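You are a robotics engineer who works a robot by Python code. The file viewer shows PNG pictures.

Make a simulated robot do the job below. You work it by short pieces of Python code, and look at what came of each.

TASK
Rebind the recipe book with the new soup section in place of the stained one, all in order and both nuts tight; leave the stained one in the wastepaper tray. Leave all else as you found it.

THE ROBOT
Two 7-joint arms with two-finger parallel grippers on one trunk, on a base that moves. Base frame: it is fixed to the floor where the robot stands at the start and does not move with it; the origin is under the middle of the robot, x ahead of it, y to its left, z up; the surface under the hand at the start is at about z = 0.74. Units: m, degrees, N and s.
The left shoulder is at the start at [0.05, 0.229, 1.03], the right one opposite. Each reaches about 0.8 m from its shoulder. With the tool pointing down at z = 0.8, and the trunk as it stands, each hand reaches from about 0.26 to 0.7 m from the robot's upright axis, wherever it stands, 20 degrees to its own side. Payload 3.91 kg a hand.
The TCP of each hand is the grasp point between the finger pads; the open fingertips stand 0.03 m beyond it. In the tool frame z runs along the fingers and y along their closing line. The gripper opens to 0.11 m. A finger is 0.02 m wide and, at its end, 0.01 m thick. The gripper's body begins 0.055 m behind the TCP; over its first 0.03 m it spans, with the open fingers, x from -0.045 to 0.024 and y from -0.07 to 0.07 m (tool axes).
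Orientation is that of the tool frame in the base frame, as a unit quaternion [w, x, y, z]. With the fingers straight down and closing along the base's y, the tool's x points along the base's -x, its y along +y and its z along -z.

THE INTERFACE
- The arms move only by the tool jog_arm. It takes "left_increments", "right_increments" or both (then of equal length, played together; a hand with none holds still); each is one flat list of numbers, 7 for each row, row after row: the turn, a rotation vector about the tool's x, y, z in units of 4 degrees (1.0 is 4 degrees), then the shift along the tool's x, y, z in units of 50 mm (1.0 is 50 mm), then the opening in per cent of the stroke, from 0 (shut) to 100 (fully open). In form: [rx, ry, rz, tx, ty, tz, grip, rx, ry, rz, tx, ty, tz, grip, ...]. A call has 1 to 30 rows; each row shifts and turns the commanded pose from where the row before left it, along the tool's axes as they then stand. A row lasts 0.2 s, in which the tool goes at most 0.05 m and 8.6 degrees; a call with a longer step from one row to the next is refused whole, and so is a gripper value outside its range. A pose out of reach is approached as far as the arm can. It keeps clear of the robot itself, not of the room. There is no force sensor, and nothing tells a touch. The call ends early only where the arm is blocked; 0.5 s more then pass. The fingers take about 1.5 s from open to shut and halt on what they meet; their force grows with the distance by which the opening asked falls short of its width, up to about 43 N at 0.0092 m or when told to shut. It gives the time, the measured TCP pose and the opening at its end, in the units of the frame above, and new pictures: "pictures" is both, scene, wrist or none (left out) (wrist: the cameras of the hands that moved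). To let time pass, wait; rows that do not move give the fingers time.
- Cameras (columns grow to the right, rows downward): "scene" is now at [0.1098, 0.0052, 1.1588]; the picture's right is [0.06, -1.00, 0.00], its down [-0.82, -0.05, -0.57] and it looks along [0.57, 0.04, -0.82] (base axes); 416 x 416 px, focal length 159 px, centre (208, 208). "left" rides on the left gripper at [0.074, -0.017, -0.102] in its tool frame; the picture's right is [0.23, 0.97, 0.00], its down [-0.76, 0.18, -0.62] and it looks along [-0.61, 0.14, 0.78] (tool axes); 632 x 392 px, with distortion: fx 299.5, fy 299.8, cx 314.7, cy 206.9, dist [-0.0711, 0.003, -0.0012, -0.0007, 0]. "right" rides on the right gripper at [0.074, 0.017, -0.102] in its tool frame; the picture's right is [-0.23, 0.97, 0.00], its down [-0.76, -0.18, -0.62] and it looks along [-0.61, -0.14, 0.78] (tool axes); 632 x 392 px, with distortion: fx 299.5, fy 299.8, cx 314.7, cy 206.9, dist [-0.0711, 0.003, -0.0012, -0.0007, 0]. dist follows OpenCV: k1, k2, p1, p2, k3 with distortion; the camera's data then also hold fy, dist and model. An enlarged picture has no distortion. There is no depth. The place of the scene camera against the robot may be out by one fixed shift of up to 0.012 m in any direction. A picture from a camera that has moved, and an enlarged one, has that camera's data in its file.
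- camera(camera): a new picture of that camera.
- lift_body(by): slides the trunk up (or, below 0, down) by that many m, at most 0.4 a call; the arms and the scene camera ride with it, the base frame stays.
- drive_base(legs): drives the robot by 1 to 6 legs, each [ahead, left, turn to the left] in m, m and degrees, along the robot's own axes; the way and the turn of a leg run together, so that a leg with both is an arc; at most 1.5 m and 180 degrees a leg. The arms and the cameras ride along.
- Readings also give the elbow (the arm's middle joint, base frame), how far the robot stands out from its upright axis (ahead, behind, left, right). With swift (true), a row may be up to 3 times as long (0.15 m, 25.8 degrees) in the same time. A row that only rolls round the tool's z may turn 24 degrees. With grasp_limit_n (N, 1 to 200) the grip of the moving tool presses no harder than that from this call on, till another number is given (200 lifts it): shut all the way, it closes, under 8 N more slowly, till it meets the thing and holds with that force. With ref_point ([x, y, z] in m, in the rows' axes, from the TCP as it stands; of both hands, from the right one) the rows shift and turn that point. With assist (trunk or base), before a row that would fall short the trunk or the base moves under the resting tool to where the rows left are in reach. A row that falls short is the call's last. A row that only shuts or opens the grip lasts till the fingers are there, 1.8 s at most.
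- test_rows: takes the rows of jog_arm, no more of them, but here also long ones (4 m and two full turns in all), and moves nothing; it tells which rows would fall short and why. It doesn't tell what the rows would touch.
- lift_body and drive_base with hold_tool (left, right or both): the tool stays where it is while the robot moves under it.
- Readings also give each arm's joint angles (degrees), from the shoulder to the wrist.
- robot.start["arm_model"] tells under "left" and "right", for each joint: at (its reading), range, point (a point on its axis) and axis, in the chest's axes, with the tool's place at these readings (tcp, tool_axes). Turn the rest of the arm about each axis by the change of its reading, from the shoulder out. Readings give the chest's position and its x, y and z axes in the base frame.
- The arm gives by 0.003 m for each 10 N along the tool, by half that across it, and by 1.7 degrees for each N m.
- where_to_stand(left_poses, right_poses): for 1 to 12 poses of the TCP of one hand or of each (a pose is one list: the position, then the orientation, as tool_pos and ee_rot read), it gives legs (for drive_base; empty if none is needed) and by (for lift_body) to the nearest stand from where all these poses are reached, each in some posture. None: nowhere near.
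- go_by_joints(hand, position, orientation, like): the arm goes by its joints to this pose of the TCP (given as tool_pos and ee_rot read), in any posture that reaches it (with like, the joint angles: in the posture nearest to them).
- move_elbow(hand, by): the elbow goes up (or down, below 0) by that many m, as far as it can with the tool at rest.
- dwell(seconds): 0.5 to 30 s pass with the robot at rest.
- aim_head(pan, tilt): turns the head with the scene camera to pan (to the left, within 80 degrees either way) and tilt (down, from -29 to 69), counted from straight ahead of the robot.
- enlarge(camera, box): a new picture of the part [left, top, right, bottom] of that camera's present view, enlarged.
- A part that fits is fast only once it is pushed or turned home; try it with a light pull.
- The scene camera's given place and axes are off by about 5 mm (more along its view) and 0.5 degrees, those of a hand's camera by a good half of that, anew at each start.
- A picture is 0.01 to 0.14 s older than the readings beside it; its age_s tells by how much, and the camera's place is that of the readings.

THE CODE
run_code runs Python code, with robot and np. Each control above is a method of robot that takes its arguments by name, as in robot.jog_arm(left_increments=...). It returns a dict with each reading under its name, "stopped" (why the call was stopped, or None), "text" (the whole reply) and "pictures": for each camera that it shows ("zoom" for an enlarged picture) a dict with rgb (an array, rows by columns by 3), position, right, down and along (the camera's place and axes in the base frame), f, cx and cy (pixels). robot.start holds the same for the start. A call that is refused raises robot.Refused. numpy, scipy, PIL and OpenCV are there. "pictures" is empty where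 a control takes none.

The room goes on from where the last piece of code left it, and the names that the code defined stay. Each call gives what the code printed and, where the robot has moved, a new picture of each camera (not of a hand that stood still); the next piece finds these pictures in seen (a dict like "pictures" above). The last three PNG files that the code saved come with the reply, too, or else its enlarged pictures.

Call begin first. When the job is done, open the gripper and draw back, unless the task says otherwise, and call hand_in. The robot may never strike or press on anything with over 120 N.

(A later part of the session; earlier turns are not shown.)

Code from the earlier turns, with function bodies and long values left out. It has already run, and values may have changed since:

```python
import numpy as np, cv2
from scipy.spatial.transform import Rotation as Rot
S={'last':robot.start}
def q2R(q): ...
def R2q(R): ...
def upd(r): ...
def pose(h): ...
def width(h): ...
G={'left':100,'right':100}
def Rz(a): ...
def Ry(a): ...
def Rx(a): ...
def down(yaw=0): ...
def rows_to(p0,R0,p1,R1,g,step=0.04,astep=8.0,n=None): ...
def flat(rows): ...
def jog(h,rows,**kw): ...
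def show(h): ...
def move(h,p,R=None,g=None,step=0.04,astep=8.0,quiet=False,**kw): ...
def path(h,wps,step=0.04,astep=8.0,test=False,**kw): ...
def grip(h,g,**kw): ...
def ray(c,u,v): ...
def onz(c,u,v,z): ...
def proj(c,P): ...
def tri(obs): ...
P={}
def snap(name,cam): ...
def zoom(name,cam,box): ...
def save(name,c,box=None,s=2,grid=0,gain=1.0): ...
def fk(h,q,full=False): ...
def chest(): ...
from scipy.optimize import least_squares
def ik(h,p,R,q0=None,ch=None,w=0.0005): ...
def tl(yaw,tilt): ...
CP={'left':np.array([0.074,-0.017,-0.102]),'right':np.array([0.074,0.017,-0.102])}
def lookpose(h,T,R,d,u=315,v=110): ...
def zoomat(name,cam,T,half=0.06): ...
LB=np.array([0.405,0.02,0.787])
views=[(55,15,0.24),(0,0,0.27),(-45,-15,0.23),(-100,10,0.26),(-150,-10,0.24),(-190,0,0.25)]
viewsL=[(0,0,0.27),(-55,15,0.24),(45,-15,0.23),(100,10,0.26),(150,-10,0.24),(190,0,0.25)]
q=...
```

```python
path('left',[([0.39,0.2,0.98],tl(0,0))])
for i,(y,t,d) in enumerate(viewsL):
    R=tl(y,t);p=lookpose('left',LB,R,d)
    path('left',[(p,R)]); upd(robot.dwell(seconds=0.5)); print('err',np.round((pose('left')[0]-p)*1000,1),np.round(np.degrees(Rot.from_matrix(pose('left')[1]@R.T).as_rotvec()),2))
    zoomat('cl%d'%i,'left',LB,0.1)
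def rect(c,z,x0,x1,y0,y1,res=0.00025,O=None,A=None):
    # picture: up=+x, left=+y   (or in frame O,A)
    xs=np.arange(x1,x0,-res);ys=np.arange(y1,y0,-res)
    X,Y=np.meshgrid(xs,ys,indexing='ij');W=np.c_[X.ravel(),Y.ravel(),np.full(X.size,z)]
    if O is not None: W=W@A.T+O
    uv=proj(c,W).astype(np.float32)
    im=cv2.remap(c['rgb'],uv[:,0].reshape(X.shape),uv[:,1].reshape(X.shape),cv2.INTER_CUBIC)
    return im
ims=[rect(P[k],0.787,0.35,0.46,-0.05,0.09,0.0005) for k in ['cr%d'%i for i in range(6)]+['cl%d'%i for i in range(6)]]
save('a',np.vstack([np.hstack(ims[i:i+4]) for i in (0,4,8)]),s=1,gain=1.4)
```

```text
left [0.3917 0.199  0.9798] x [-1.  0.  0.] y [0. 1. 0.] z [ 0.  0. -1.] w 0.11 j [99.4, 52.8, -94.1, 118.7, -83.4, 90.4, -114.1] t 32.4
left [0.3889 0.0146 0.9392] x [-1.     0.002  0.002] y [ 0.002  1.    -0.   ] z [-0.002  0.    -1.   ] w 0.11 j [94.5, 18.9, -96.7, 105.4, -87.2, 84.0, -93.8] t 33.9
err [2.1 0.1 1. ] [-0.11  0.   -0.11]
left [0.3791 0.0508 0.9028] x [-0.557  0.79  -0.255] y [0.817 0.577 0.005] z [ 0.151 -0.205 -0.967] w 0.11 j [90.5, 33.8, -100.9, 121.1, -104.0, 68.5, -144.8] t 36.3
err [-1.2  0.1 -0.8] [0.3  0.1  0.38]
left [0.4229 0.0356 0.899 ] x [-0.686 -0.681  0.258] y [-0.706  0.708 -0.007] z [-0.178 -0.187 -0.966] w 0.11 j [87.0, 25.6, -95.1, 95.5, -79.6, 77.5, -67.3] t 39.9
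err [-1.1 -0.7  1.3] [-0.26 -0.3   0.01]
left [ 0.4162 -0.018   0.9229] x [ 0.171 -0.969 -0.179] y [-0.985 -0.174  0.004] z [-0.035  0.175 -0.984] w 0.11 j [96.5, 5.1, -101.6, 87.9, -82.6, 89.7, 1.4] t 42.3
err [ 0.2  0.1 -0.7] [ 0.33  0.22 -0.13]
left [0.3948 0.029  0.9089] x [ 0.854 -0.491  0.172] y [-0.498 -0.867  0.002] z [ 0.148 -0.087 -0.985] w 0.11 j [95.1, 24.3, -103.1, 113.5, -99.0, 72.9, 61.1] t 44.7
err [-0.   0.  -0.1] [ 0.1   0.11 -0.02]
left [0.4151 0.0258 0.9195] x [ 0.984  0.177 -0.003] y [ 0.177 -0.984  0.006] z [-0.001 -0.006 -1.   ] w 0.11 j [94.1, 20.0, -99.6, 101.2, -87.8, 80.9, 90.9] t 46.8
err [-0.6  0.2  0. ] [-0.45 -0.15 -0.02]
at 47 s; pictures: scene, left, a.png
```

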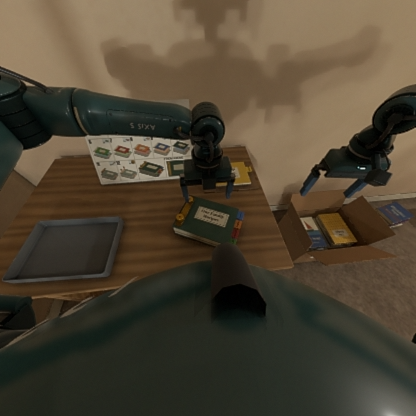

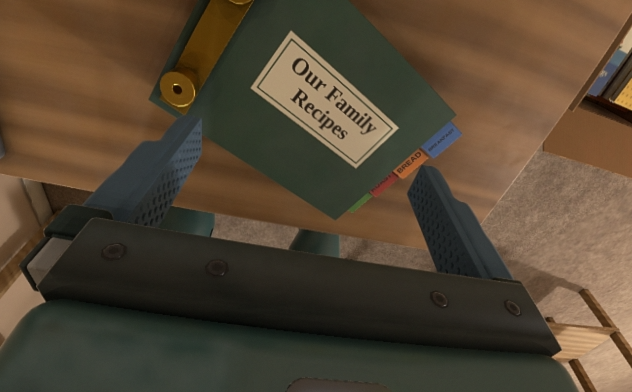

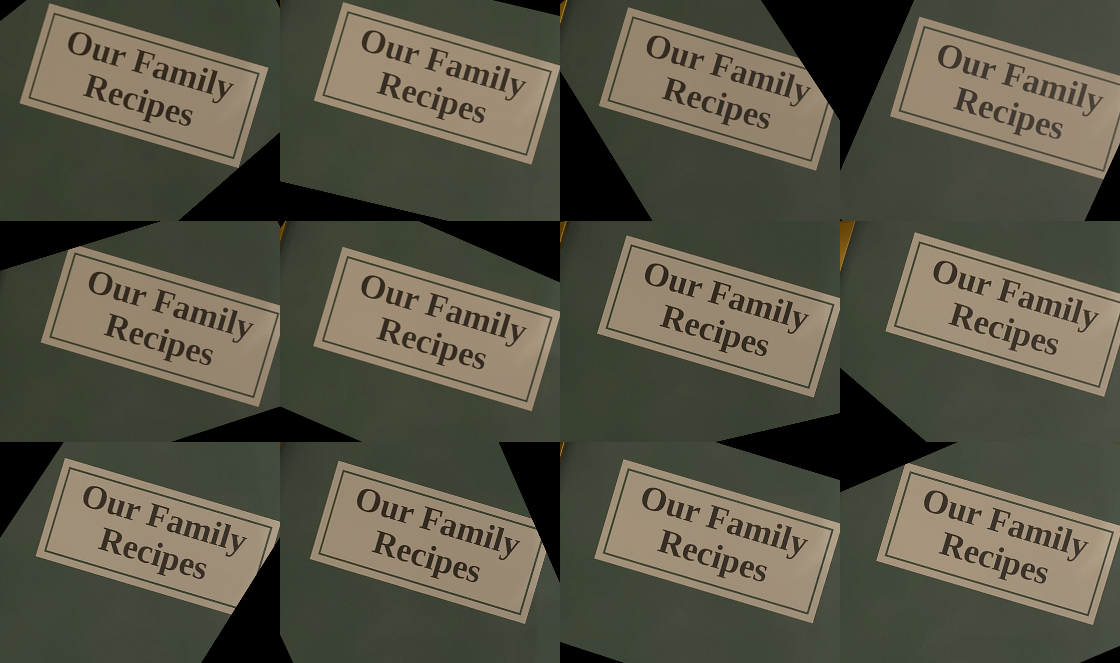

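```python
keys=['cr%d'%i for i in range(6)]+['r1','r2']+['cl%d'%i for i in range(6)]
res=0.00025;x0,x1,y0,y1=0.34,0.48,-0.07,0.10;z0=0.787
def nrm(im):
    g=cv2.cvtColor(im,cv2.COLOR_RGB2GRAY).astype(np.float32)
    return cv2.GaussianBlur(g,(0,0),1.5)
RC={k:nrm(rect(P[k],z0,x0,x1,y0,y1,res)) for k in keys}
ref=RC['cl5']
# label mask in ref
m=(ref>np.percentile(ref,88)*0.8).astype(np.uint8)
m=cv2.morphologyEx(m,cv2.MORPH_CLOSE,np.ones((25,25),np.uint8))
n,lab,st,ce=cv2.connectedComponentsWithStats(m);k=1+np.argmax(st[1:,4]);m=(lab==k).astype(np.uint8)
pts=cv2.goodFeaturesToTrack(ref,60,0.05,20,mask=cv2.erode(m,np.ones((9,9),np.uint8)))[:,0]
print(len(pts))
obs=[]
for k in keys:
    im=RC[k];cx,cy=ce[1+np.argmax(st[1:,4])].astype(int)
    T=ref[cy-70:cy+70,cx-120:cx+120];mm=cv2.matchTemplate(im,T,cv2.TM_CCOEFF_NORMED);_,v,_,loc=cv2.minMaxLoc(mm)
    sh=np.array(loc)-[cx-120,cy-70];cnt=0
    for j,(u,v_) in enumerate(pts.astype(int)):
        T=ref[v_-18:v_+19,u-18:u+19];U,V=u+sh[0],v_+sh[1]
        W=im[V-30:V+31,U-30:U+31]
        if W.shape!=(61,61) or W.min()<3: continue
        mm=cv2.matchTemplate(W,T,cv2.TM_CCOEFF_NORMED);_,s,_,l=cv2.minMaxLoc(mm)
        if s<0.93 or min(l)<1 or max(l)>23: continue
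        a,b=l;dx=0.5*(mm[b,a-1]-mm[b,a+1])/(mm[b,a-1]-2*mm[b,a]+mm[b,a+1]);dy=0.5*(mm[b-1,a]-mm[b+1,a])/(mm[b-1,a]-2*mm[b,a]+mm[b+1,a])
        uu=U-12+a+dx;vv=V-12+b+dy
        Wp=np.array([x1-vv*res,y1-uu*res,z0]);d=Wp-P[k]['position'];obs.append((k,j,d/np.linalg.norm(d)));cnt+=1
    print(k,round(v,2),sh,cnt)
def toolR(c): return c['tool'][1]
def resid(x,ret=False):
    off={'right':x[0:6],'left':x[6:12]};zz=x[12];PP=x[13:13+2*len(pts)].reshape(-1,2);nz=x[13+2*len(pts):].reshape(-1,6)
    out=[]
    for i,k in enumerate(keys):
        c=P[k];o=off[c['cam']];Rt=toolR(c)
        pos=c['position']+Rt@o[:3]/1000+nz[i,:3]/1000
        dR=Rot.from_rotvec(np.radians(nz[i,3:])).as_matrix()@Rot.from_rotvec(Rt@np.radians(o[3:])).as_matrix()
        js,D=OB[k]
        if len(js)==0: continue
        D=D@dR.T;Wp=np.c_[PP[js],np.full(len(js),zz)]-pos;Wp/=np.linalg.norm(Wp,axis=1)[:,None]
        out.append((Wp-D).ravel()/0.0007)
    out+= [nz[:,:3].ravel()/0.3,nz[:,3:].ravel()/0.08,x[[0,1,2,6,7,8]]/4,x[[3,4,5,9,10,11]]/0.4]
    return np.concatenate(out)
OB={k:(np.array([j for kk,j,d in obs if kk==k],int),np.array([d for kk,j,d in obs if kk==k])) for k in keys}
xx=np.r_[np.zeros(12),z0,np.c_[x1-pts[:,1]*res,y1-pts[:,0]*res].ravel(),np.zeros(6*len(keys))]
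s=least_squares(resid,xx,x_scale='jac');x=s.x
cov=np.linalg.inv(s.jac.T@s.jac)
print(np.round(x[:13],4));print(np.round(np.sqrt(np.diag(cov))[:13],4));print(np.round(x[13+2*len(pts):].reshape(-1,6),2));print(np.sqrt(np.mean(s.fun**2)))
```

```text
45
cr0 0.98 [-31 -32] 44
cr1 0.99 [ -4 -37] 45
cr2 1.0 [  5 -26] 41
cr3 0.99 [29 -6] 43
cr4 1.0 [10  5] 43
cr5 0.98 [-5 13] 45
r1 0.93 [-27 -17] 35
r2 0.94 [-34 -42] 31
cl0 1.0 [  1 -13] 45
cl1 0.99 [ 20 -16] 45
cl2 0.99 [-2 -9] 42
cl3 0.98 [-16  -3] 44
cl4 0.99 [-3 -5] 45
cl5 1.0 [0 0] 44
[ 4.6623 -1.9618  0.1716 -0.0879 -0.307  -0.4331  1.7729 -0.1954 -0.3421
 -0.0744 -0.5549 -0.423   0.7948]
[5.2690e-01 4.8490e-01 1.0069e+00 9.5900e-02 9.1100e-02 1.6320e-01
 5.3450e-01 5.3430e-01 1.0279e+00 1.0750e-01 1.1450e-01 1.6870e-01
 7.0000e-04]
[[-0.33 -0.07  0.32  0.09  0.03  0.03]
 [-0.4  -0.15  0.25 -0.03  0.06 -0.09]
 [-0.42 -0.27  0.17 -0.08  0.11  0.03]
 [-0.06 -0.29 -0.08 -0.02 -0.01 -0.08]
 [-0.08  0.04 -0.26  0.03  0.01  0.01]
 [-0.39  0.05 -0.31  0.02  0.06  0.04]
 [-0.06  0.29  0.25  0.15  0.    0.1 ]
 [-0.45  0.   -0.34 -0.05  0.19  0.04]
 [ 0.49  0.21 -0.07  0.07 -0.13  0.  ]
 [ 0.69  0.38 -0.25  0.21 -0.14  0.09]
 [ 0.15 -0.17  0.74 -0.01 -0.05  0.03]
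 [ 0.61 -0.24  0.43  0.07 -0.14 -0.05]
 [ 0.09  0.08 -0.92  0.05 -0.08 -0.01]
 [ 0.16  0.12  0.06  0.03 -0.04  0.02]]
0.2825551131375423
at 47 s; pictures: none, as the robot has not moved
```

```python
OFF={'right':x[0:6].copy(),'left':x[6:12].copy()}
def fix(c):
    if c.get('fixed') or c['cam']=='scene': return c
    o=OFF[c['cam']];Rt=c['tool'][1];dR=Rot.from_rotvec(Rt@np.radians(o[3:])).as_matrix()
    c['raw']={k:np.array(c[k]) for k in ['position','right','down','along']}
    c['position']=c['position']+Rt@o[:3]/1000
    for k in ['right','down','along']: c[k]=dR@c[k]
    c['fixed']=True;return c
for k in P: fix(P[k])
_snap,_zoom=snap,zoom
def snap(n,cam): return fix(_snap(n,cam))
def zoom(n,cam,box): return fix(_zoom(n,cam,box))
np.set_printoptions(precision=4,suppress=True,linewidth=160)
z1,z4,z6,z7=P['z1'],P['z4'],P['z6'],P['z7']
F={}
for n,o in dict(
 blueF=[(z1,47,181),(z4,132,302),(z6,125.5,305.5)],blueN=[(z1,145,147),(z4,179,257),(z6,281,268)],
 oraF=[(z1,156,134),(z4,185,241),(z6,294,229)],oraN=[(z1,258,98),(z4,235,193),(z6,464,188.5)],
 redF=[(z1,267,89),(z4,242,179),(z7,131,323)],redN=[(z1,374,52),(z4,297,125),(z7,309,278)],
 grF=[(z1,382,41),(z4,304,112),(z7,322,239)],grN=[(z1,493,2),(z4,367,52),(z7,515,188)],
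 tealF=[(z1,51,168),(z4,137,274),(z6,105.5,182)],tealN=[(z1,143,131),(z4,181,231),(z6,258,140)],
 yelF=[(z1,153,124),(z4,186,219),(z6,272,104)],yelN=[(z1,248,88),(z4,234,171),(z6,439,57)],
 covF=[(z1,50,264),(z4,159,342),(z6,139,350)],covN=[(z1,550,87),(z4,431,95),(z7,562,342)]).items():
    F[n],e=tri(o);print(n,F[n],e)
# finger corners in tool frame
c=P['z8'];Rt=c['tool'][1];pt=c['tool'][0]
for u,v in [(482,114),(527,198)]:
    o,d=ray(c,u,v);o=Rt.T@(o-pt);d=Rt.T@d;print(o+d*(-0.055-o[1])/d[1])
path('left',[([0.42,0.08,0.93],tl(190,0))])
zoomat('n1','left',[0.43,0.11,0.81],0.085);save('a',P['n1'],grid=50,gain=1.4)
```

```text
blueF [ 0.4361 -0.1042  0.7912] [0.0009, 0.0012, 0.0006]
blueN [ 0.4076 -0.0952  0.7907] [0.0006, 0.0009, 0.0007]
oraF [ 0.4034 -0.0951  0.7844] [0.0007, 0.0006, 0.0003]
oraN [ 0.3749 -0.0863  0.7845] [0.0004, 0.0009, 0.0009]
redF [ 0.3713 -0.0854  0.7782] [0.0006, 0.0006, 0.0005]
redN [ 0.3425 -0.0765  0.7781] [0.0001, 0.001, 0.001]
grF [ 0.3388 -0.0758  0.7722] [0.0006, 0.0009, 0.0005]
grN [ 0.31   -0.0666  0.7719] [0.0006, 0.0013, 0.0008]
tealF [ 0.4367 -0.1038  0.767 ] [0.0004, 0.0007, 0.0004]
tealN [ 0.4076 -0.0954  0.7668] [0.0007, 0.001, 0.0005]
yelF [ 0.4041 -0.0946  0.761 ] [0.0004, 0.0008, 0.0006]
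yelN [ 0.375  -0.0859  0.7606] [0.0004, 0.0009, 0.0008]
covF [ 0.4483 -0.0861  0.7952] [0.0008, 0.0009, 0.0003]
covN [ 0.3094 -0.0452  0.794 ] [0.0002, 0.0008, 0.0006]
[ 0.009  -0.055   0.0276]
[-0.01   -0.055   0.0278]
left [0.4195 0.0804 0.9297] x [0.985 0.171 0.002] y [ 0.171 -0.985 -0.002] z [ 0.002  0.002 -1.   ] w 0.11 j [95.4, 29.4, -99.6, 106.0, -87.5, 82.1, 85.9] t 48.1
at 48 s; pictures: scene, left, a.png
```

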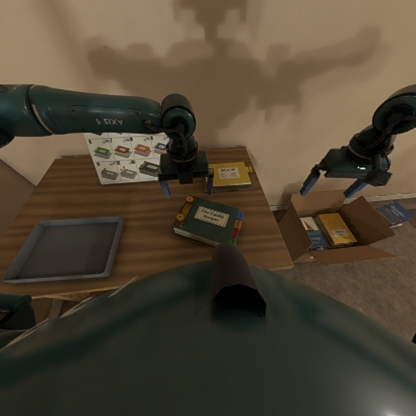

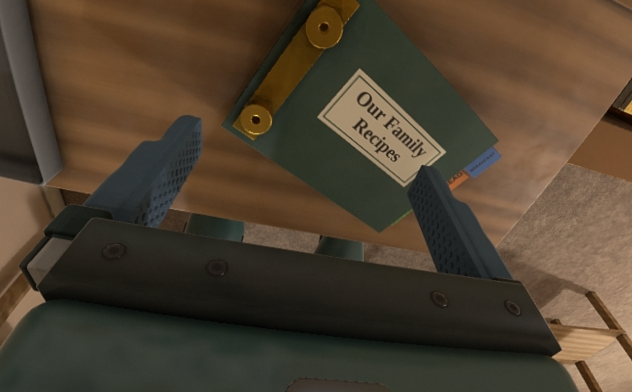

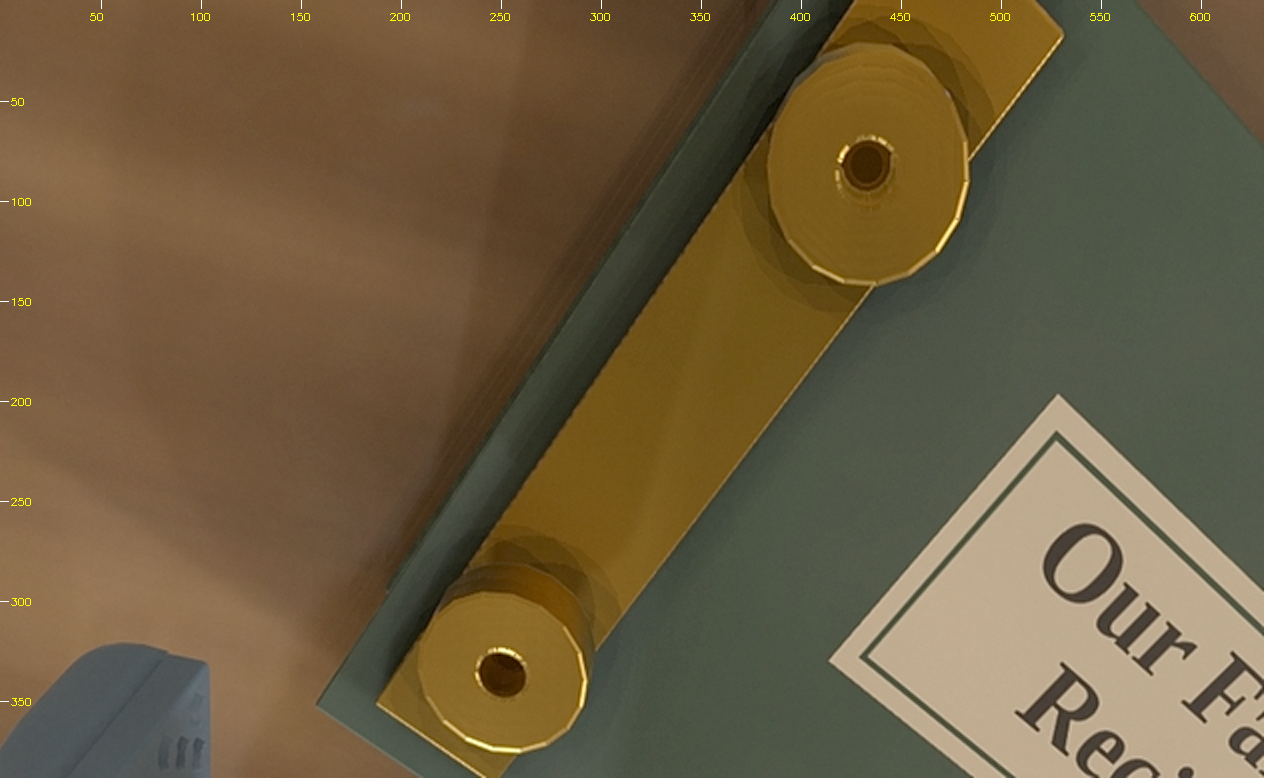

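```python
n1=P['n1'];z2=P['z2']
NA,e=tri([(n1,433.5,82),(z2,207,272)]);print('nut far',NA,e)
NB,e=tri([(n1,251,336.5),(z2,483,207)]);print('nut near',NB,e,np.linalg.norm(NA-NB))
print('strip corner',tri([(n1,531.5,17),(z2,113,226)]))
for n,(u,v,z) in dict(nutl=(384,85,NA[2]),nutr=(484,88,NA[2]),hl=(421,82,NA[2]),hr=(446,82,NA[2]),s1=(188.5,352,.797),s2=(246,389,.797),cNL=(158,352,.795)).items(): print(n,onz(n1,u,v,z))
print('covFL',onz(z2,108,290,0.795))
ex=(F['blueF']+F['tealF'])/2-F['grN'];ex[2]=0;ex/=np.linalg.norm(ex);print(ex,np.degrees(np.arctan2(ex[1],ex[0])), np.degrees(np.arctan2(*(NA-NB)[1::-1])))
path('left',[([0.40,0.25,1.0],tl(100,0)),([0.36,0.32,1.03],tl(0,0))])
c=snap('ov1','left');sc=snap('ov2','scene')
save('a',rect(c,0.741,0.1,0.9,-0.3,0.9,0.001),s=1,gain=1.3,grid=100)
save('b',rect(sc,0.741,0.1,0.9,-0.3,0.9,0.001),s=1,gain=1.3,grid=100)
```

```text
nut far [0.4675 0.0947 0.8133] [0.0003, 0.0003]
nut near [0.3903 0.1166 0.8145] [0.0002, 0.0002] 0.08022417322554064
strip corner (array([0.4877, 0.077 , 0.7953]), [0.0005, 0.0005])
nutl [0.462  0.1053 0.8133]
nutr [0.4709 0.0833 0.8133]
hl [0.4661 0.0975 0.8133]
hr [0.4684 0.0921 0.8133]
s1 [0.3693 0.1336 0.797 ]
s2 [0.3644 0.1137 0.797 ]
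cNL [0.3645 0.1426 0.795 ]
covFL [0.5039 0.1001 0.795 ]
[ 0.959  -0.2835  0.    ] -16.468035174203614 -15.835577633920016
left [0.3597 0.319  1.0308] x [-1.    -0.002  0.   ] y [-0.002  1.    -0.002] z [ 0.    -0.002 -1.   ] w 0.11 j [105.7, 74.8, -89.6, 121.2, -78.3, 101.1, -132.3] t 53.6
at 54 s; pictures: scene, left, a.png, b.png
```

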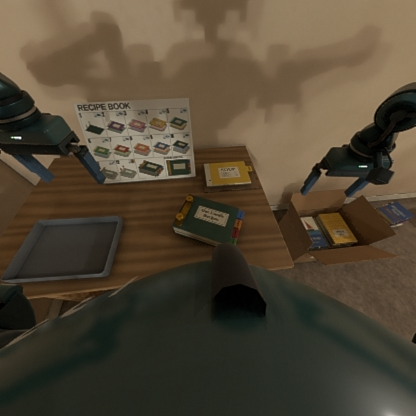

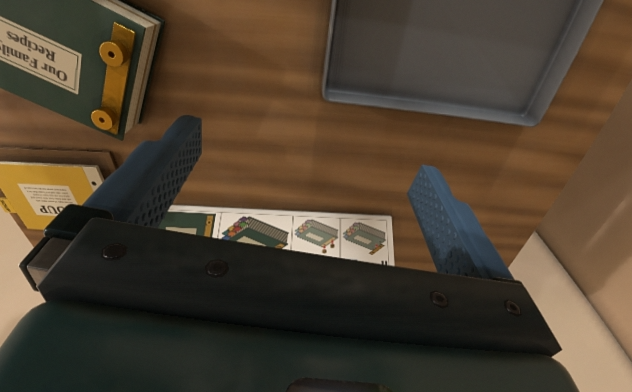

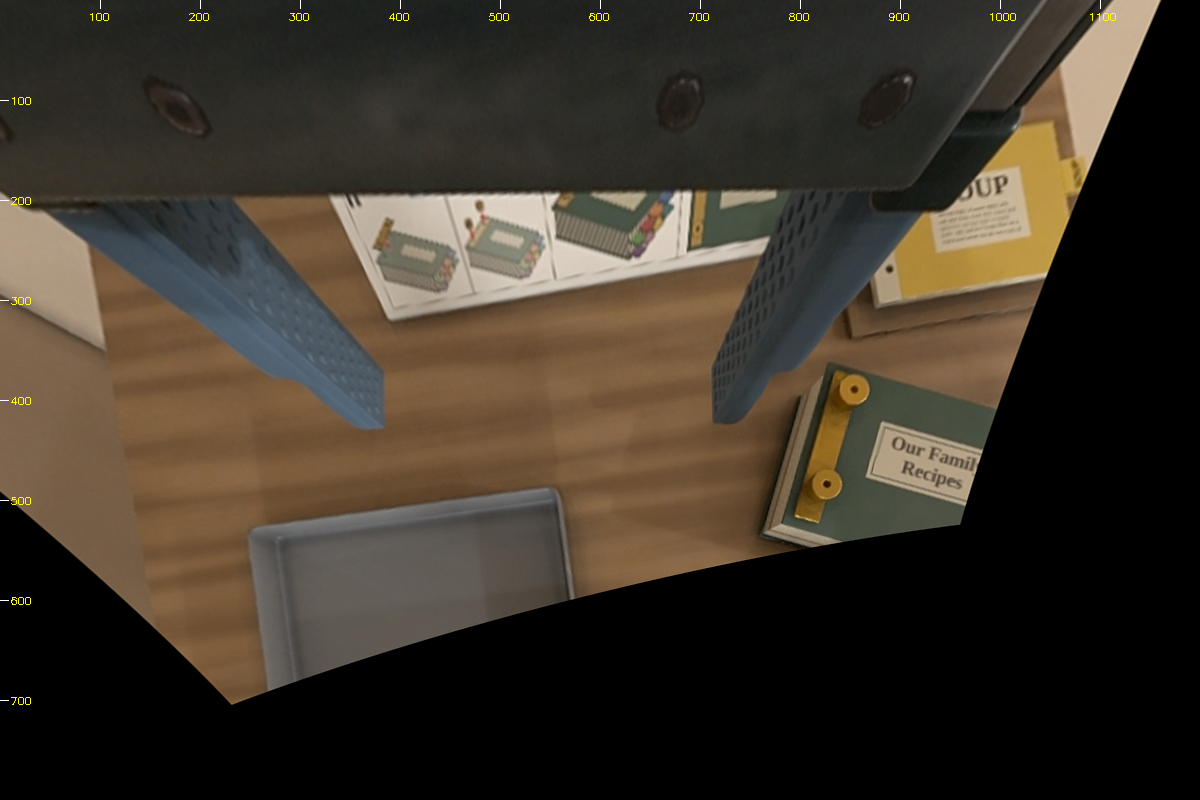

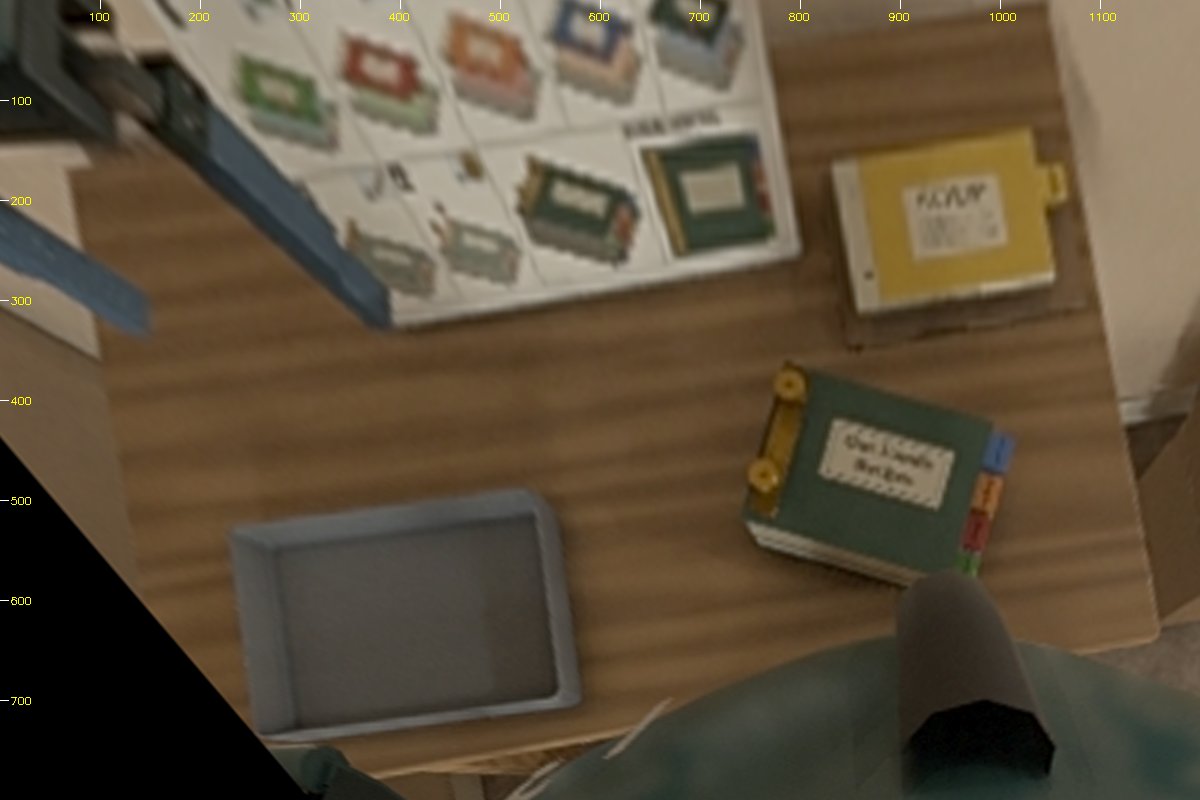

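```python
def err(h,p,R):
    a,b=pose(h); return (np.array(p)-a)*1000,np.degrees(Rot.from_matrix(R@b.T).as_rotvec())
def goto(h,p,R=None,step=0.04,astep=8,tol=0.5,atol=0.25,it=3,quiet=False):
    if R is None:R=pose(h)[1]
    move(h,p,R,step=step,astep=astep,quiet=True)
    for i in range(it):
        e,a=err(h,p,R)
        if np.abs(e).max()<tol and np.abs(a).max()<atol: break
        if np.abs(e).max()>8: print('large error');break
        move(h,p,R,quiet=True)
    e,a=err(h,p,R)
    if not quiet: print(h,pose(h)[0],'err',np.round(e,1),np.round(a,2),'n',i,'w',width(h),'j',S['last'][h+'_joint angles'])
def rel(h,d,rv=(0,0,0),n=1,**kw):
    # base-frame increments of the commanded pose
    p,R=pose(h);R1=Rot.from_rotvec(np.radians(rv)).as_matrix()@R
    return jog(h,rows_to(p,R,p+np.array(d),R1,G[h],n=n),**kw)
BY=-16.2
EX=Rz(BY)@[1,0,0];EY=Rz(BY)@[0,1,0];EZ=np.array([0,0,1.])
NA=np.array([0.4675,0.0947,0.814]);NB=np.array([0.3903,0.1168,0.814]);MID=(NA+NB)/2
def BK(a,b,z): # book frame: origin between the posts
    q=MID+a*EX+b*EY;q[2]=z;return q
for n in F: print(n,np.round([(F[n]-MID)@EX,(F[n]-MID)@EY],4),end='; ')
print()
grip('right',0)
PR=BK(0,-0.16,0.795+0.03)
path('right',[(PR+[0,-0.05,0.07],tl(40,0))])
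goto('right',PR+[0,0,0.012],tl(40,0))
for i in range(4):
    rel('right',[0,0,0]);print(pose('right')[0],S['last']['right_ee_rot'])
```

```text
blueF [ 0.0655 -0.1996]; blueN [ 0.0356 -0.1989]; oraF [ 0.0316 -0.1999]; oraN [ 0.0017 -0.1994]; redF [-0.002  -0.1996]; redN [-0.0321 -0.1991]; grF [-0.0359 -0.1995]; grN [-0.0661 -0.1987]; tealF [ 0.066  -0.1991]; tealN [ 0.0357 -0.1991]; yelF [ 0.0321 -0.1993]; yelN [ 0.0018 -0.1991]; covF [ 0.0721 -0.1788]; covN [-0.0726 -0.1783]; 
right [ 0.4223 -0.3011  0.9507] x [-1.    -0.    -0.002] y [ 0.     1.    -0.006] z [ 0.002 -0.006 -1.   ] w 0.0 j [117.0, 61.7, -121.7, 111.1, -81.4, 78.7, -134.9] t 55.1
right [ 0.3818 -0.0968  0.8928] x [-0.769 -0.64  -0.004] y [-0.64   0.769  0.001] z [ 0.003  0.003 -1.   ] w 0.0 j [104.7, 29.9, -116.4, 115.1, -86.0, 67.5, -138.2] t 56.9
right [ 0.3841 -0.048   0.8383] err [ 0.2  0.1 -1.3] [ 0.08 -0.22  0.48] n 2 w 0.0 j [96.7, 19.4, -117.5, 106.9, -90.9, 64.1, -133.4]
[ 0.3842 -0.0481  0.8382] [-0.002, -0.338, 0.941, -0.001]
[ 0.3841 -0.0481  0.8382] [-0.002, -0.338, 0.941, -0.001]
[ 0.3841 -0.0481  0.8381] [-0.001, -0.339, 0.941, -0.001]
[ 0.3841 -0.0481  0.8381] [-0.001, -0.339, 0.941, -0.001]
at 61 s; pictures: scene, right
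```

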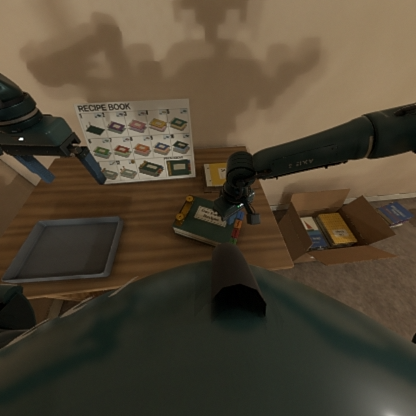

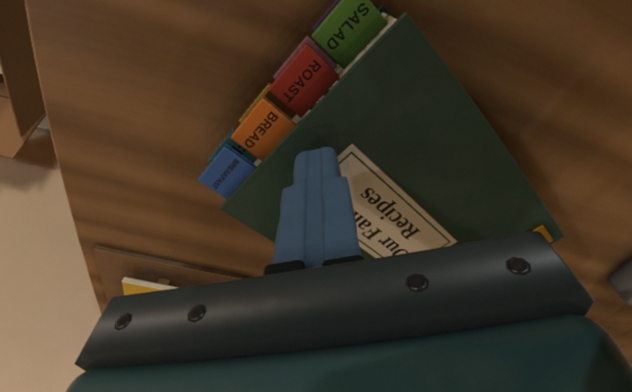

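```python
z_=pose('right')[0][2]
for i in range(11):
    rel('right',[0,0,-0.0015]);z_-=0.0015
    print(round(z_,4),pose('right')[0],S['last']['right_ee_rot'],round((pose('right')[0][2]-z_)*1000,1),S['last']['chest position'])
```

```text
0.8366 [ 0.3859 -0.0489  0.8366] [-0.001, -0.338, 0.941, -0.001] 0.0 [0.0001, 0.0001, 1.1353]
0.8351 [ 0.3852 -0.0472  0.8355] [-0.002, -0.338, 0.941, 0.0] 0.4 [0.0001, 0.0001, 1.1353]
0.8336 [ 0.3848 -0.0478  0.8347] [-0.002, -0.338, 0.941, 0.0] 1.1 [0.0001, 0.0001, 1.1353]
0.8321 [ 0.3848 -0.0481  0.8339] [-0.002, -0.338, 0.941, 0.0] 1.8 [0.0001, 0.0001, 1.1353]
0.8306 [ 0.3842 -0.0473  0.8311] [-0.002, -0.338, 0.941, 0.0] 0.5 [0.0, 0.0004, 1.1423]
0.8291 [ 0.3848 -0.0484  0.8299] [-0.002, -0.339, 0.941, 0.0] 0.8 [0.0, 0.0004, 1.1422]
0.8276 [ 0.3844 -0.0471  0.8293] [-0.001, -0.339, 0.941, -0.001] 1.7 [0.0, 0.0004, 1.1422]
0.8261 [ 0.3851 -0.0485  0.8293] [-0.001, -0.338, 0.941, 0.0] 3.2 [0.0, 0.0004, 1.1422]
0.8246 [ 0.3856 -0.0471  0.8255] [-0.001, -0.338, 0.941, 0.0] 0.9 [0.0, 0.0004, 1.1422]
0.8231 [ 0.3855 -0.0471  0.8254] [0.0, -0.338, 0.941, 0.0] 2.3 [-0.0001, 0.0004, 1.1422]
0.8216 [ 0.3855 -0.0471  0.8252] [0.0, -0.339, 0.941, 0.0] 3.6 [-0.0004, 0.0005, 1.1423]
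at 66 s; pictures: scene, right
```

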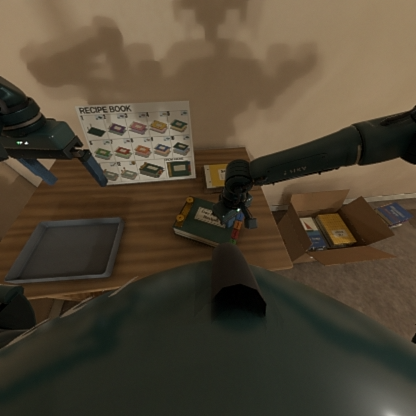

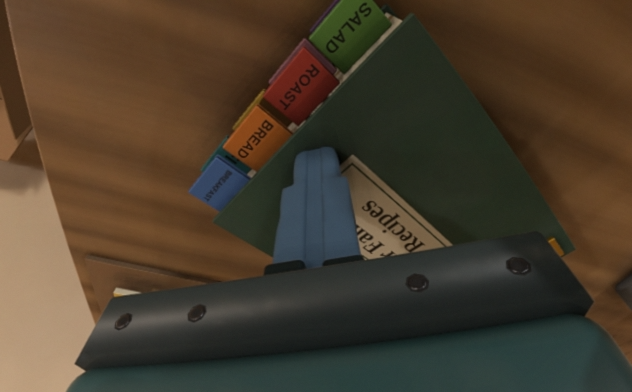

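```python
rel('right',[0,0,0.025],n=2)
Rp=tl(50,22);tip=BK(0,-0.165,0.795)
pp=tip-0.03*Rp[:,2]+[0,0,0.01*np.sin(np.radians(22))]
goto('right',pp+[0,0,0.012],Rp,it=0)
e,a=err('right',pp,Rp)
rel('right',e/1000+[0,0,-0.005],n=4);show('right');print(pp)
# left: survey joint 7 against yaw at the nut
q=S['last']['left_joint angles']
for y in [0,-40,-60]:
    s=ik('left',NB+[0,0,0.017],tl(y,0),q);print(y,s)
grip('left',50)
path('left',[(NB+[0,0.06,0.12],tl(-20,0))]);goto('left',NB+[0,0,0.05],tl(-45,0),it=0)
```

```text
Traceback (most recent call last):
  File "code19", line 5, in <module>
    goto('right',pp+[0,0,0.012],Rp,it=0)
    ~~~~^^^^^^^^^^^^^^^^^^^^^^^^^^^^^^^^
  File "code17", line 13, in goto
    if not quiet: print(h,pose(h)[0],'err',np.round(e,1),np.round(a,2),'n',i,'w',width(h),'j',S['last'][h+'_joint angles'])
                                                                           ^
UnboundLocalError: cannot access local variable 'i' where it is not associated with a value
at 68 s; pictures: scene, right
```

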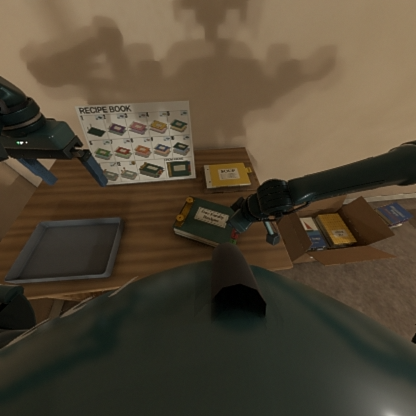

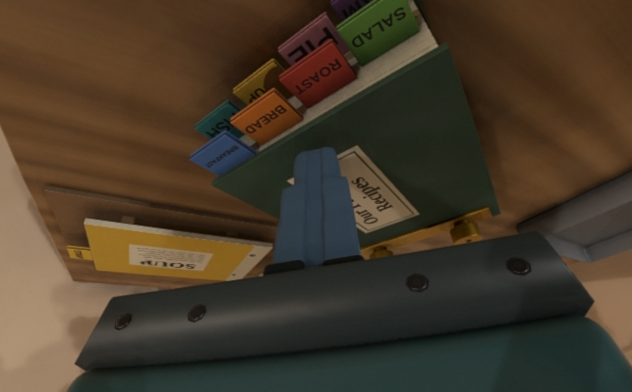

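```python
def goto(h,p,R=None,step=0.04,astep=8,tol=0.6,atol=0.3,it=0,quiet=False):
    if R is None:R=pose(h)[1]
    move(h,p,R,step=step,astep=astep,quiet=True);i=0
    for i in range(it):
        e,a=err(h,p,R)
        if np.abs(e).max()<tol and np.abs(a).max()<atol: break
        if np.abs(e).max()>8: print('large error');break
        move(h,p,R,quiet=True)
    e,a=err(h,p,R)
    if not quiet: print(h,pose(h)[0],'err',np.round(e,1),np.round(a,2),'n',i,'w',width(h),'j',S['last'][h+'_joint angles'])
e,a=err('right',pp,Rp);print(e,a)
rel('right',e/1000+[0,0,-0.005],n=4);show('right');print(pp)
q=S['last']['left_joint angles']
for y in [0,-40,-60]:
    s=ik('left',NB+[0,0,0.017],tl(y,0),q);print(y,s)
grip('left',50)
path('left',[(NB+[0,0.06,0.12],tl(-20,0))]);goto('left',NB+[0,0,0.05],tl(-45,0),it=0)
```

```text
[ -0.5573   1.7926 -12.2384] [-0.0709  0.1154 -0.1453]
right [ 0.377  -0.0617  0.8256] x [-0.594 -0.71  -0.379] y [-0.766  0.643 -0.006] z [ 0.247  0.287 -0.926] w 0.0 j [92.2, 32.6, -121.9, 121.6, -125.6, 48.2, -126.4] t 69.1
[ 0.3756 -0.0613  0.8266]
0 (array([  78.3,   36.5,  -99.3,  110.6, -104.7,   78.4, -103.6]), 0.0, 0.0)
-40 (array([  80.3,   36.2, -101.7,  110.6, -103.7,   76.7, -143.1]), 0.0, 0.0)
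-60 (array([  81.3,   36. , -102.8,  110.6, -103.2,   75.9, -162.9]), 0.0, 0.0)
left [0.3596 0.3186 1.0329] x [-1.    -0.008  0.008] y [-0.008  1.     0.004] z [-0.008  0.004 -1.   ] w 0.0553 j [104.6, 74.8, -90.3, 121.4, -79.2, 100.0, -132.1] t 70.0
left [0.3917 0.178  0.9334] x [-0.939  0.343 -0.008] y [ 0.343  0.939 -0.001] z [ 0.008 -0.003 -1.   ] w 0.0553 j [93.6, 49.3, -97.7, 118.9, -90.6, 84.1, -130.5] t 72.1
left [0.3901 0.1174 0.8647] err [ 0.2 -0.6 -0.7] [0.   0.   0.54] n 0 w 0.0553 j [85.9, 36.6, -101.8, 113.3, -98.8, 78.4, -147.6]
at 74 s; pictures: scene, right, left
```

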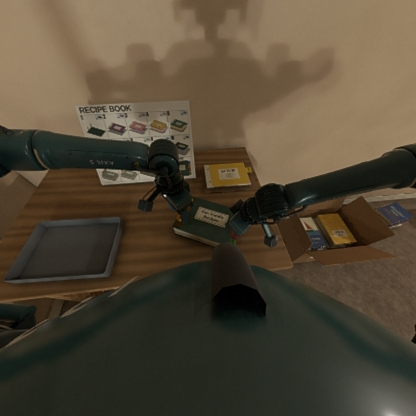

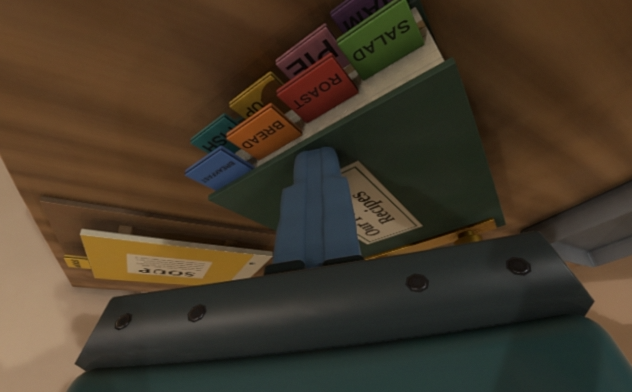

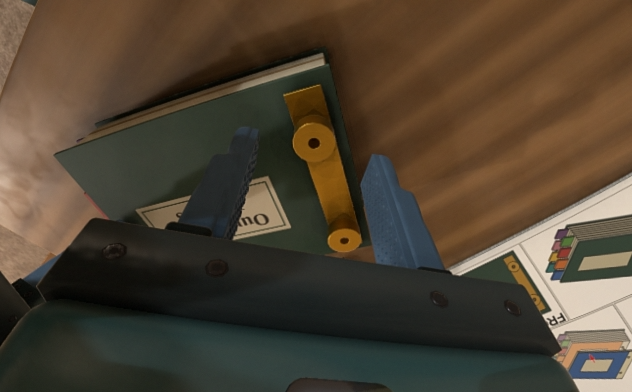

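```python
c=snap('t','left');print(onz(c,314,143.5,0.814),onz(c,344,240.5,0.814),NB,NA)
goto('left',NB+[0,0,0.017],tl(-45,0),step=0.015)
grip('left',0)
def roll(h,deg,dz=0,per=15):
    # turn about the tool axis; deg>0 = anticlockwise seen from above (tool pointing down); dz up
    n=int(np.ceil(abs(deg)/per))
    return jog(h,[[0,0,-deg/n/4,0,0,-dz/n/0.05,G[h]]]*n)
def yaw(h):
    R=pose(h)[1];return np.degrees(np.arctan2(-R[1,0],-R[0,0]))
snap('g0','left')
for i in range(3):
    roll('left',30,per=6);show('left');print(yaw('left'))
show('right')
```

```text
[0.3892 0.1158 0.814 ] [0.4658 0.0934 0.814 ] [0.3903 0.1168 0.814 ] [0.4675 0.0947 0.814 ]
left [0.3893 0.1162 0.8308] err [1.  0.6 0.2] [-0.32  0.13 -0.08] n 0 w 0.0553 j [82.2, 35.5, -103.9, 111.0, -102.9, 75.4, -147.0]
left [0.3906 0.1158 0.8308] x [-0.709  0.705  0.   ] y [0.705 0.709 0.006] z [ 0.004  0.005 -1.   ] w 0.0226 j [82.2, 35.6, -103.9, 111.0, -103.1, 75.5, -146.9] t 75.5
left [0.3907 0.116  0.8309] x [-0.967  0.256  0.001] y [0.256 0.967 0.004] z [ 0.001  0.004 -1.   ] w 0.0226 j [80.2, 35.9, -101.4, 110.7, -103.8, 77.3, -117.6] t 76.9
-14.818309496741781
left [0.3908 0.1163 0.831 ] x [-0.965 -0.264  0.002] y [-0.264  0.965  0.002] z [-0.002  0.002 -1.   ] w 0.0226 j [78.0, 36.3, -98.8, 110.7, -104.8, 79.1, -88.1] t 78.2
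15.287850137756063
left [0.389  0.1178 0.83  ] x [-0.702 -0.712 -0.002] y [-0.712  0.702  0.004] z [-0.002  0.004 -1.   ] w 0.0226 j [75.6, 36.4, -96.7, 110.4, -106.3, 80.3, -58.6] t 79.5
45.38934817753176
right [ 0.3774 -0.0614  0.8255] x [-0.594 -0.711 -0.376] y [-0.766  0.643 -0.007] z [ 0.247  0.284 -0.927] w 0.0 j [92.4, 32.1, -122.7, 121.2, -126.0, 47.6, -125.8] t 79.5
at 79 s; pictures: scene, left
```

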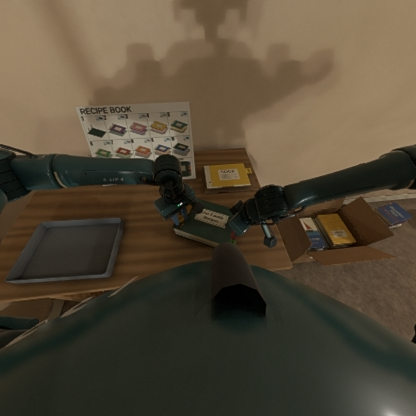

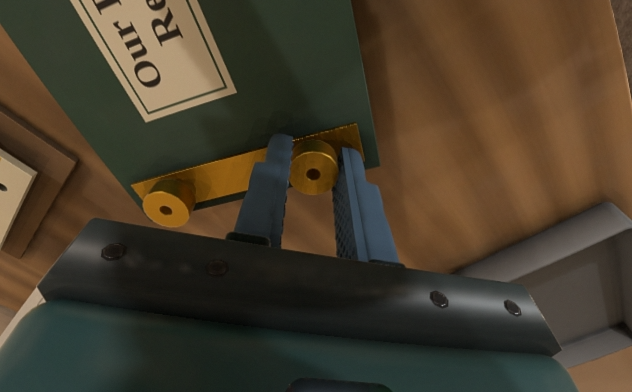

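```python
zoom('ga','left',[264,125,364,205])
for i in range(4):
    r=roll('left',45,per=9);print(pose('left')[0],round(yaw('left'),1),width('left'),S['last']['left_joint angles'],r['stopped'])
    if r['stopped']:break
zoom('gb','left',[264,125,364,205])
show('right')
```

```text
[0.3887 0.1178 0.8301] 90.2 0.0226 [71.8, 36.6, -92.2, 110.4, -108.2, 83.4, -14.6] None
[0.3885 0.1177 0.8303] 135.4 0.0226 [69.2, 36.8, -88.7, 110.6, -109.4, 85.7, 29.9] None
[0.3904 0.1155 0.8305] -179.4 0.0226 [64.8, 36.6, -83.5, 110.7, -111.7, 89.0, 73.6] None
[0.3904 0.1153 0.8306] -134.2 0.0226 [60.8, 36.2, -78.8, 110.8, -113.9, 91.9, 117.5] None
right [ 0.3775 -0.0615  0.8255] x [-0.594 -0.711 -0.376] y [-0.766  0.643 -0.007] z [ 0.247  0.284 -0.927] w 0.0 j [92.8, 32.2, -122.6, 121.5, -125.6, 47.7, -125.8] t 84.9
at 85 s; pictures: scene, left, 136_zoom.png, 141_zoom.png
```

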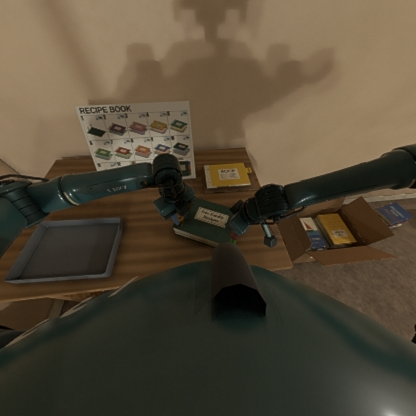

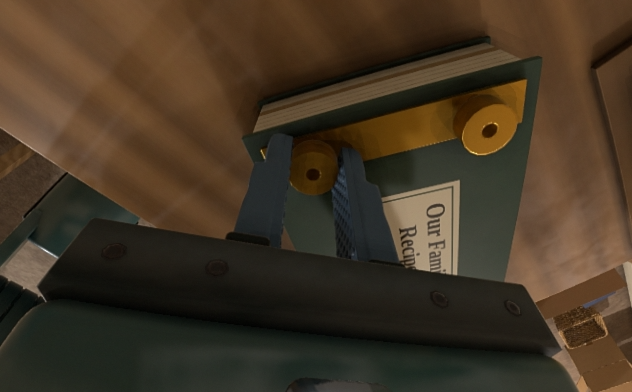

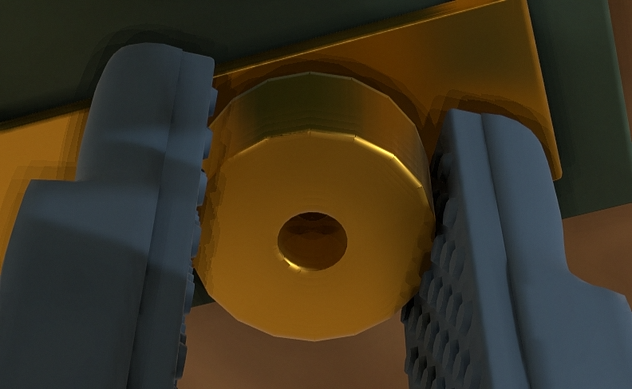

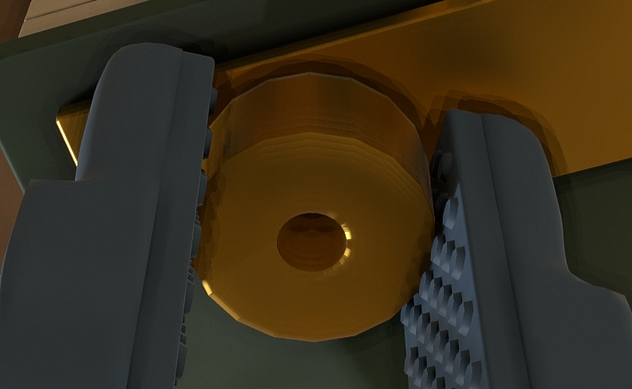

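```python
def stroke_back(h,p,y0):
    G[h]=36; jog(h,[[0,0,0,0,0,0,36]])
    y=yaw(h); y=y+360 if y<y0+60 else y
    roll(h,y0-y,per=24)
    goto(h,p,tl(y0,0),quiet=True)
NBc=np.array([0.3897,0.1165,0.831])
def unstroke(p,y0=-55,deg=310):
    stroke_back('left',p,y0)
    G['left']=0;jog('left',[[0,0,0,0,0,0,0]])
    a=pose('left')[0];ch0=chest()[0][2]
    r=roll('left',deg,per=18)
    print(a,pose('left')[0],round(yaw('left'),1),width('left'),S['last']['left_joint angles'],r['stopped'],ch0,chest()[0][2])
unstroke(NBc)
zoom('gb','left',[264,125,364,205])
c=snap('t','right');zoom('gr','right',[420,195,520,260])
```

```text
[0.3891 0.1169 0.83  ] [0.3902 0.1182 0.831 ] -104.8 0.0223 [58.5, 35.8, -76.0, 110.8, -115.5, 93.9, 146.2] None 1.1405 1.1427
at 94 s; pictures: scene, left, 148_zoom.png, 150_zoom.png
```

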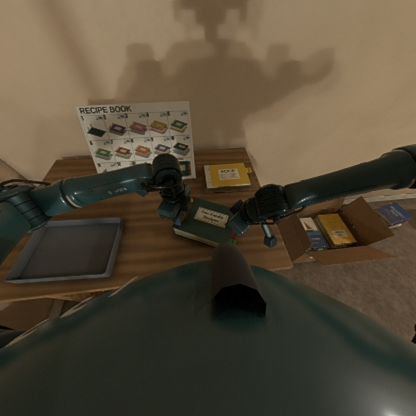

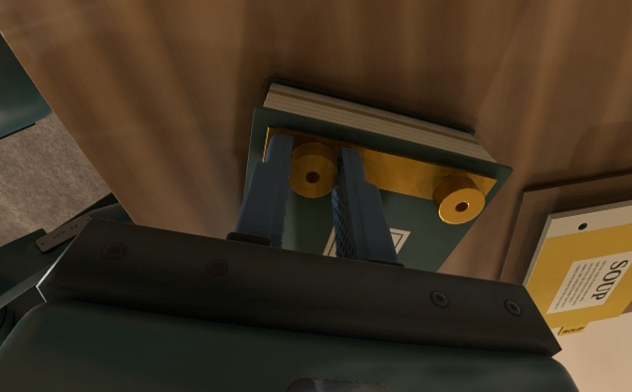

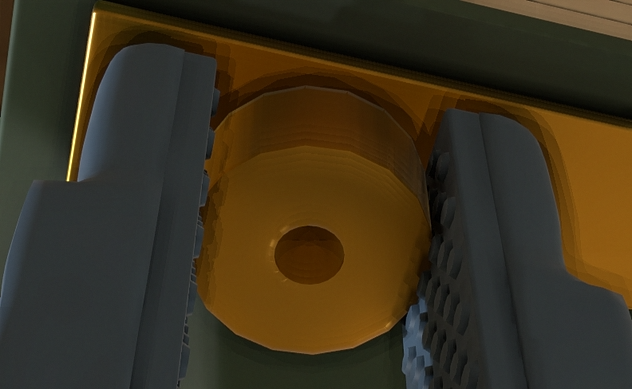

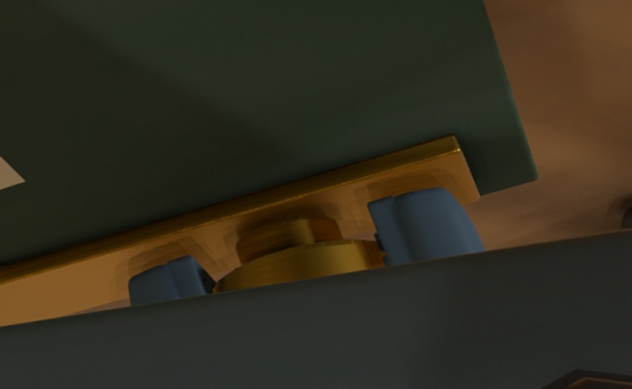

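```python
def sview(name='s',T=MID,half=0.06):
    c=snap('t','scene');uv=proj(c,[T])[0];w=max(12,half/np.linalg.norm(T-c['position'])*c['f'])
    return zoom(name,'scene',[uv[0]-w,uv[1]-w,uv[0]+w,uv[1]+w])
stroke_back('left',NBc,-55)
sview('s',MID,0.08);save('a',P['s'],gain=1.6)
c=snap('t','right');zoom('gr','right',[420,195,520,260]);save('b',P['gr'],s=1,gain=1.6)
zoom('gb','left',[264,125,364,205]);save('c',P['gb'],s=1,gain=1.6)
```

```text
at 99 s; pictures: scene, left, a.png, b.png, c.png
```

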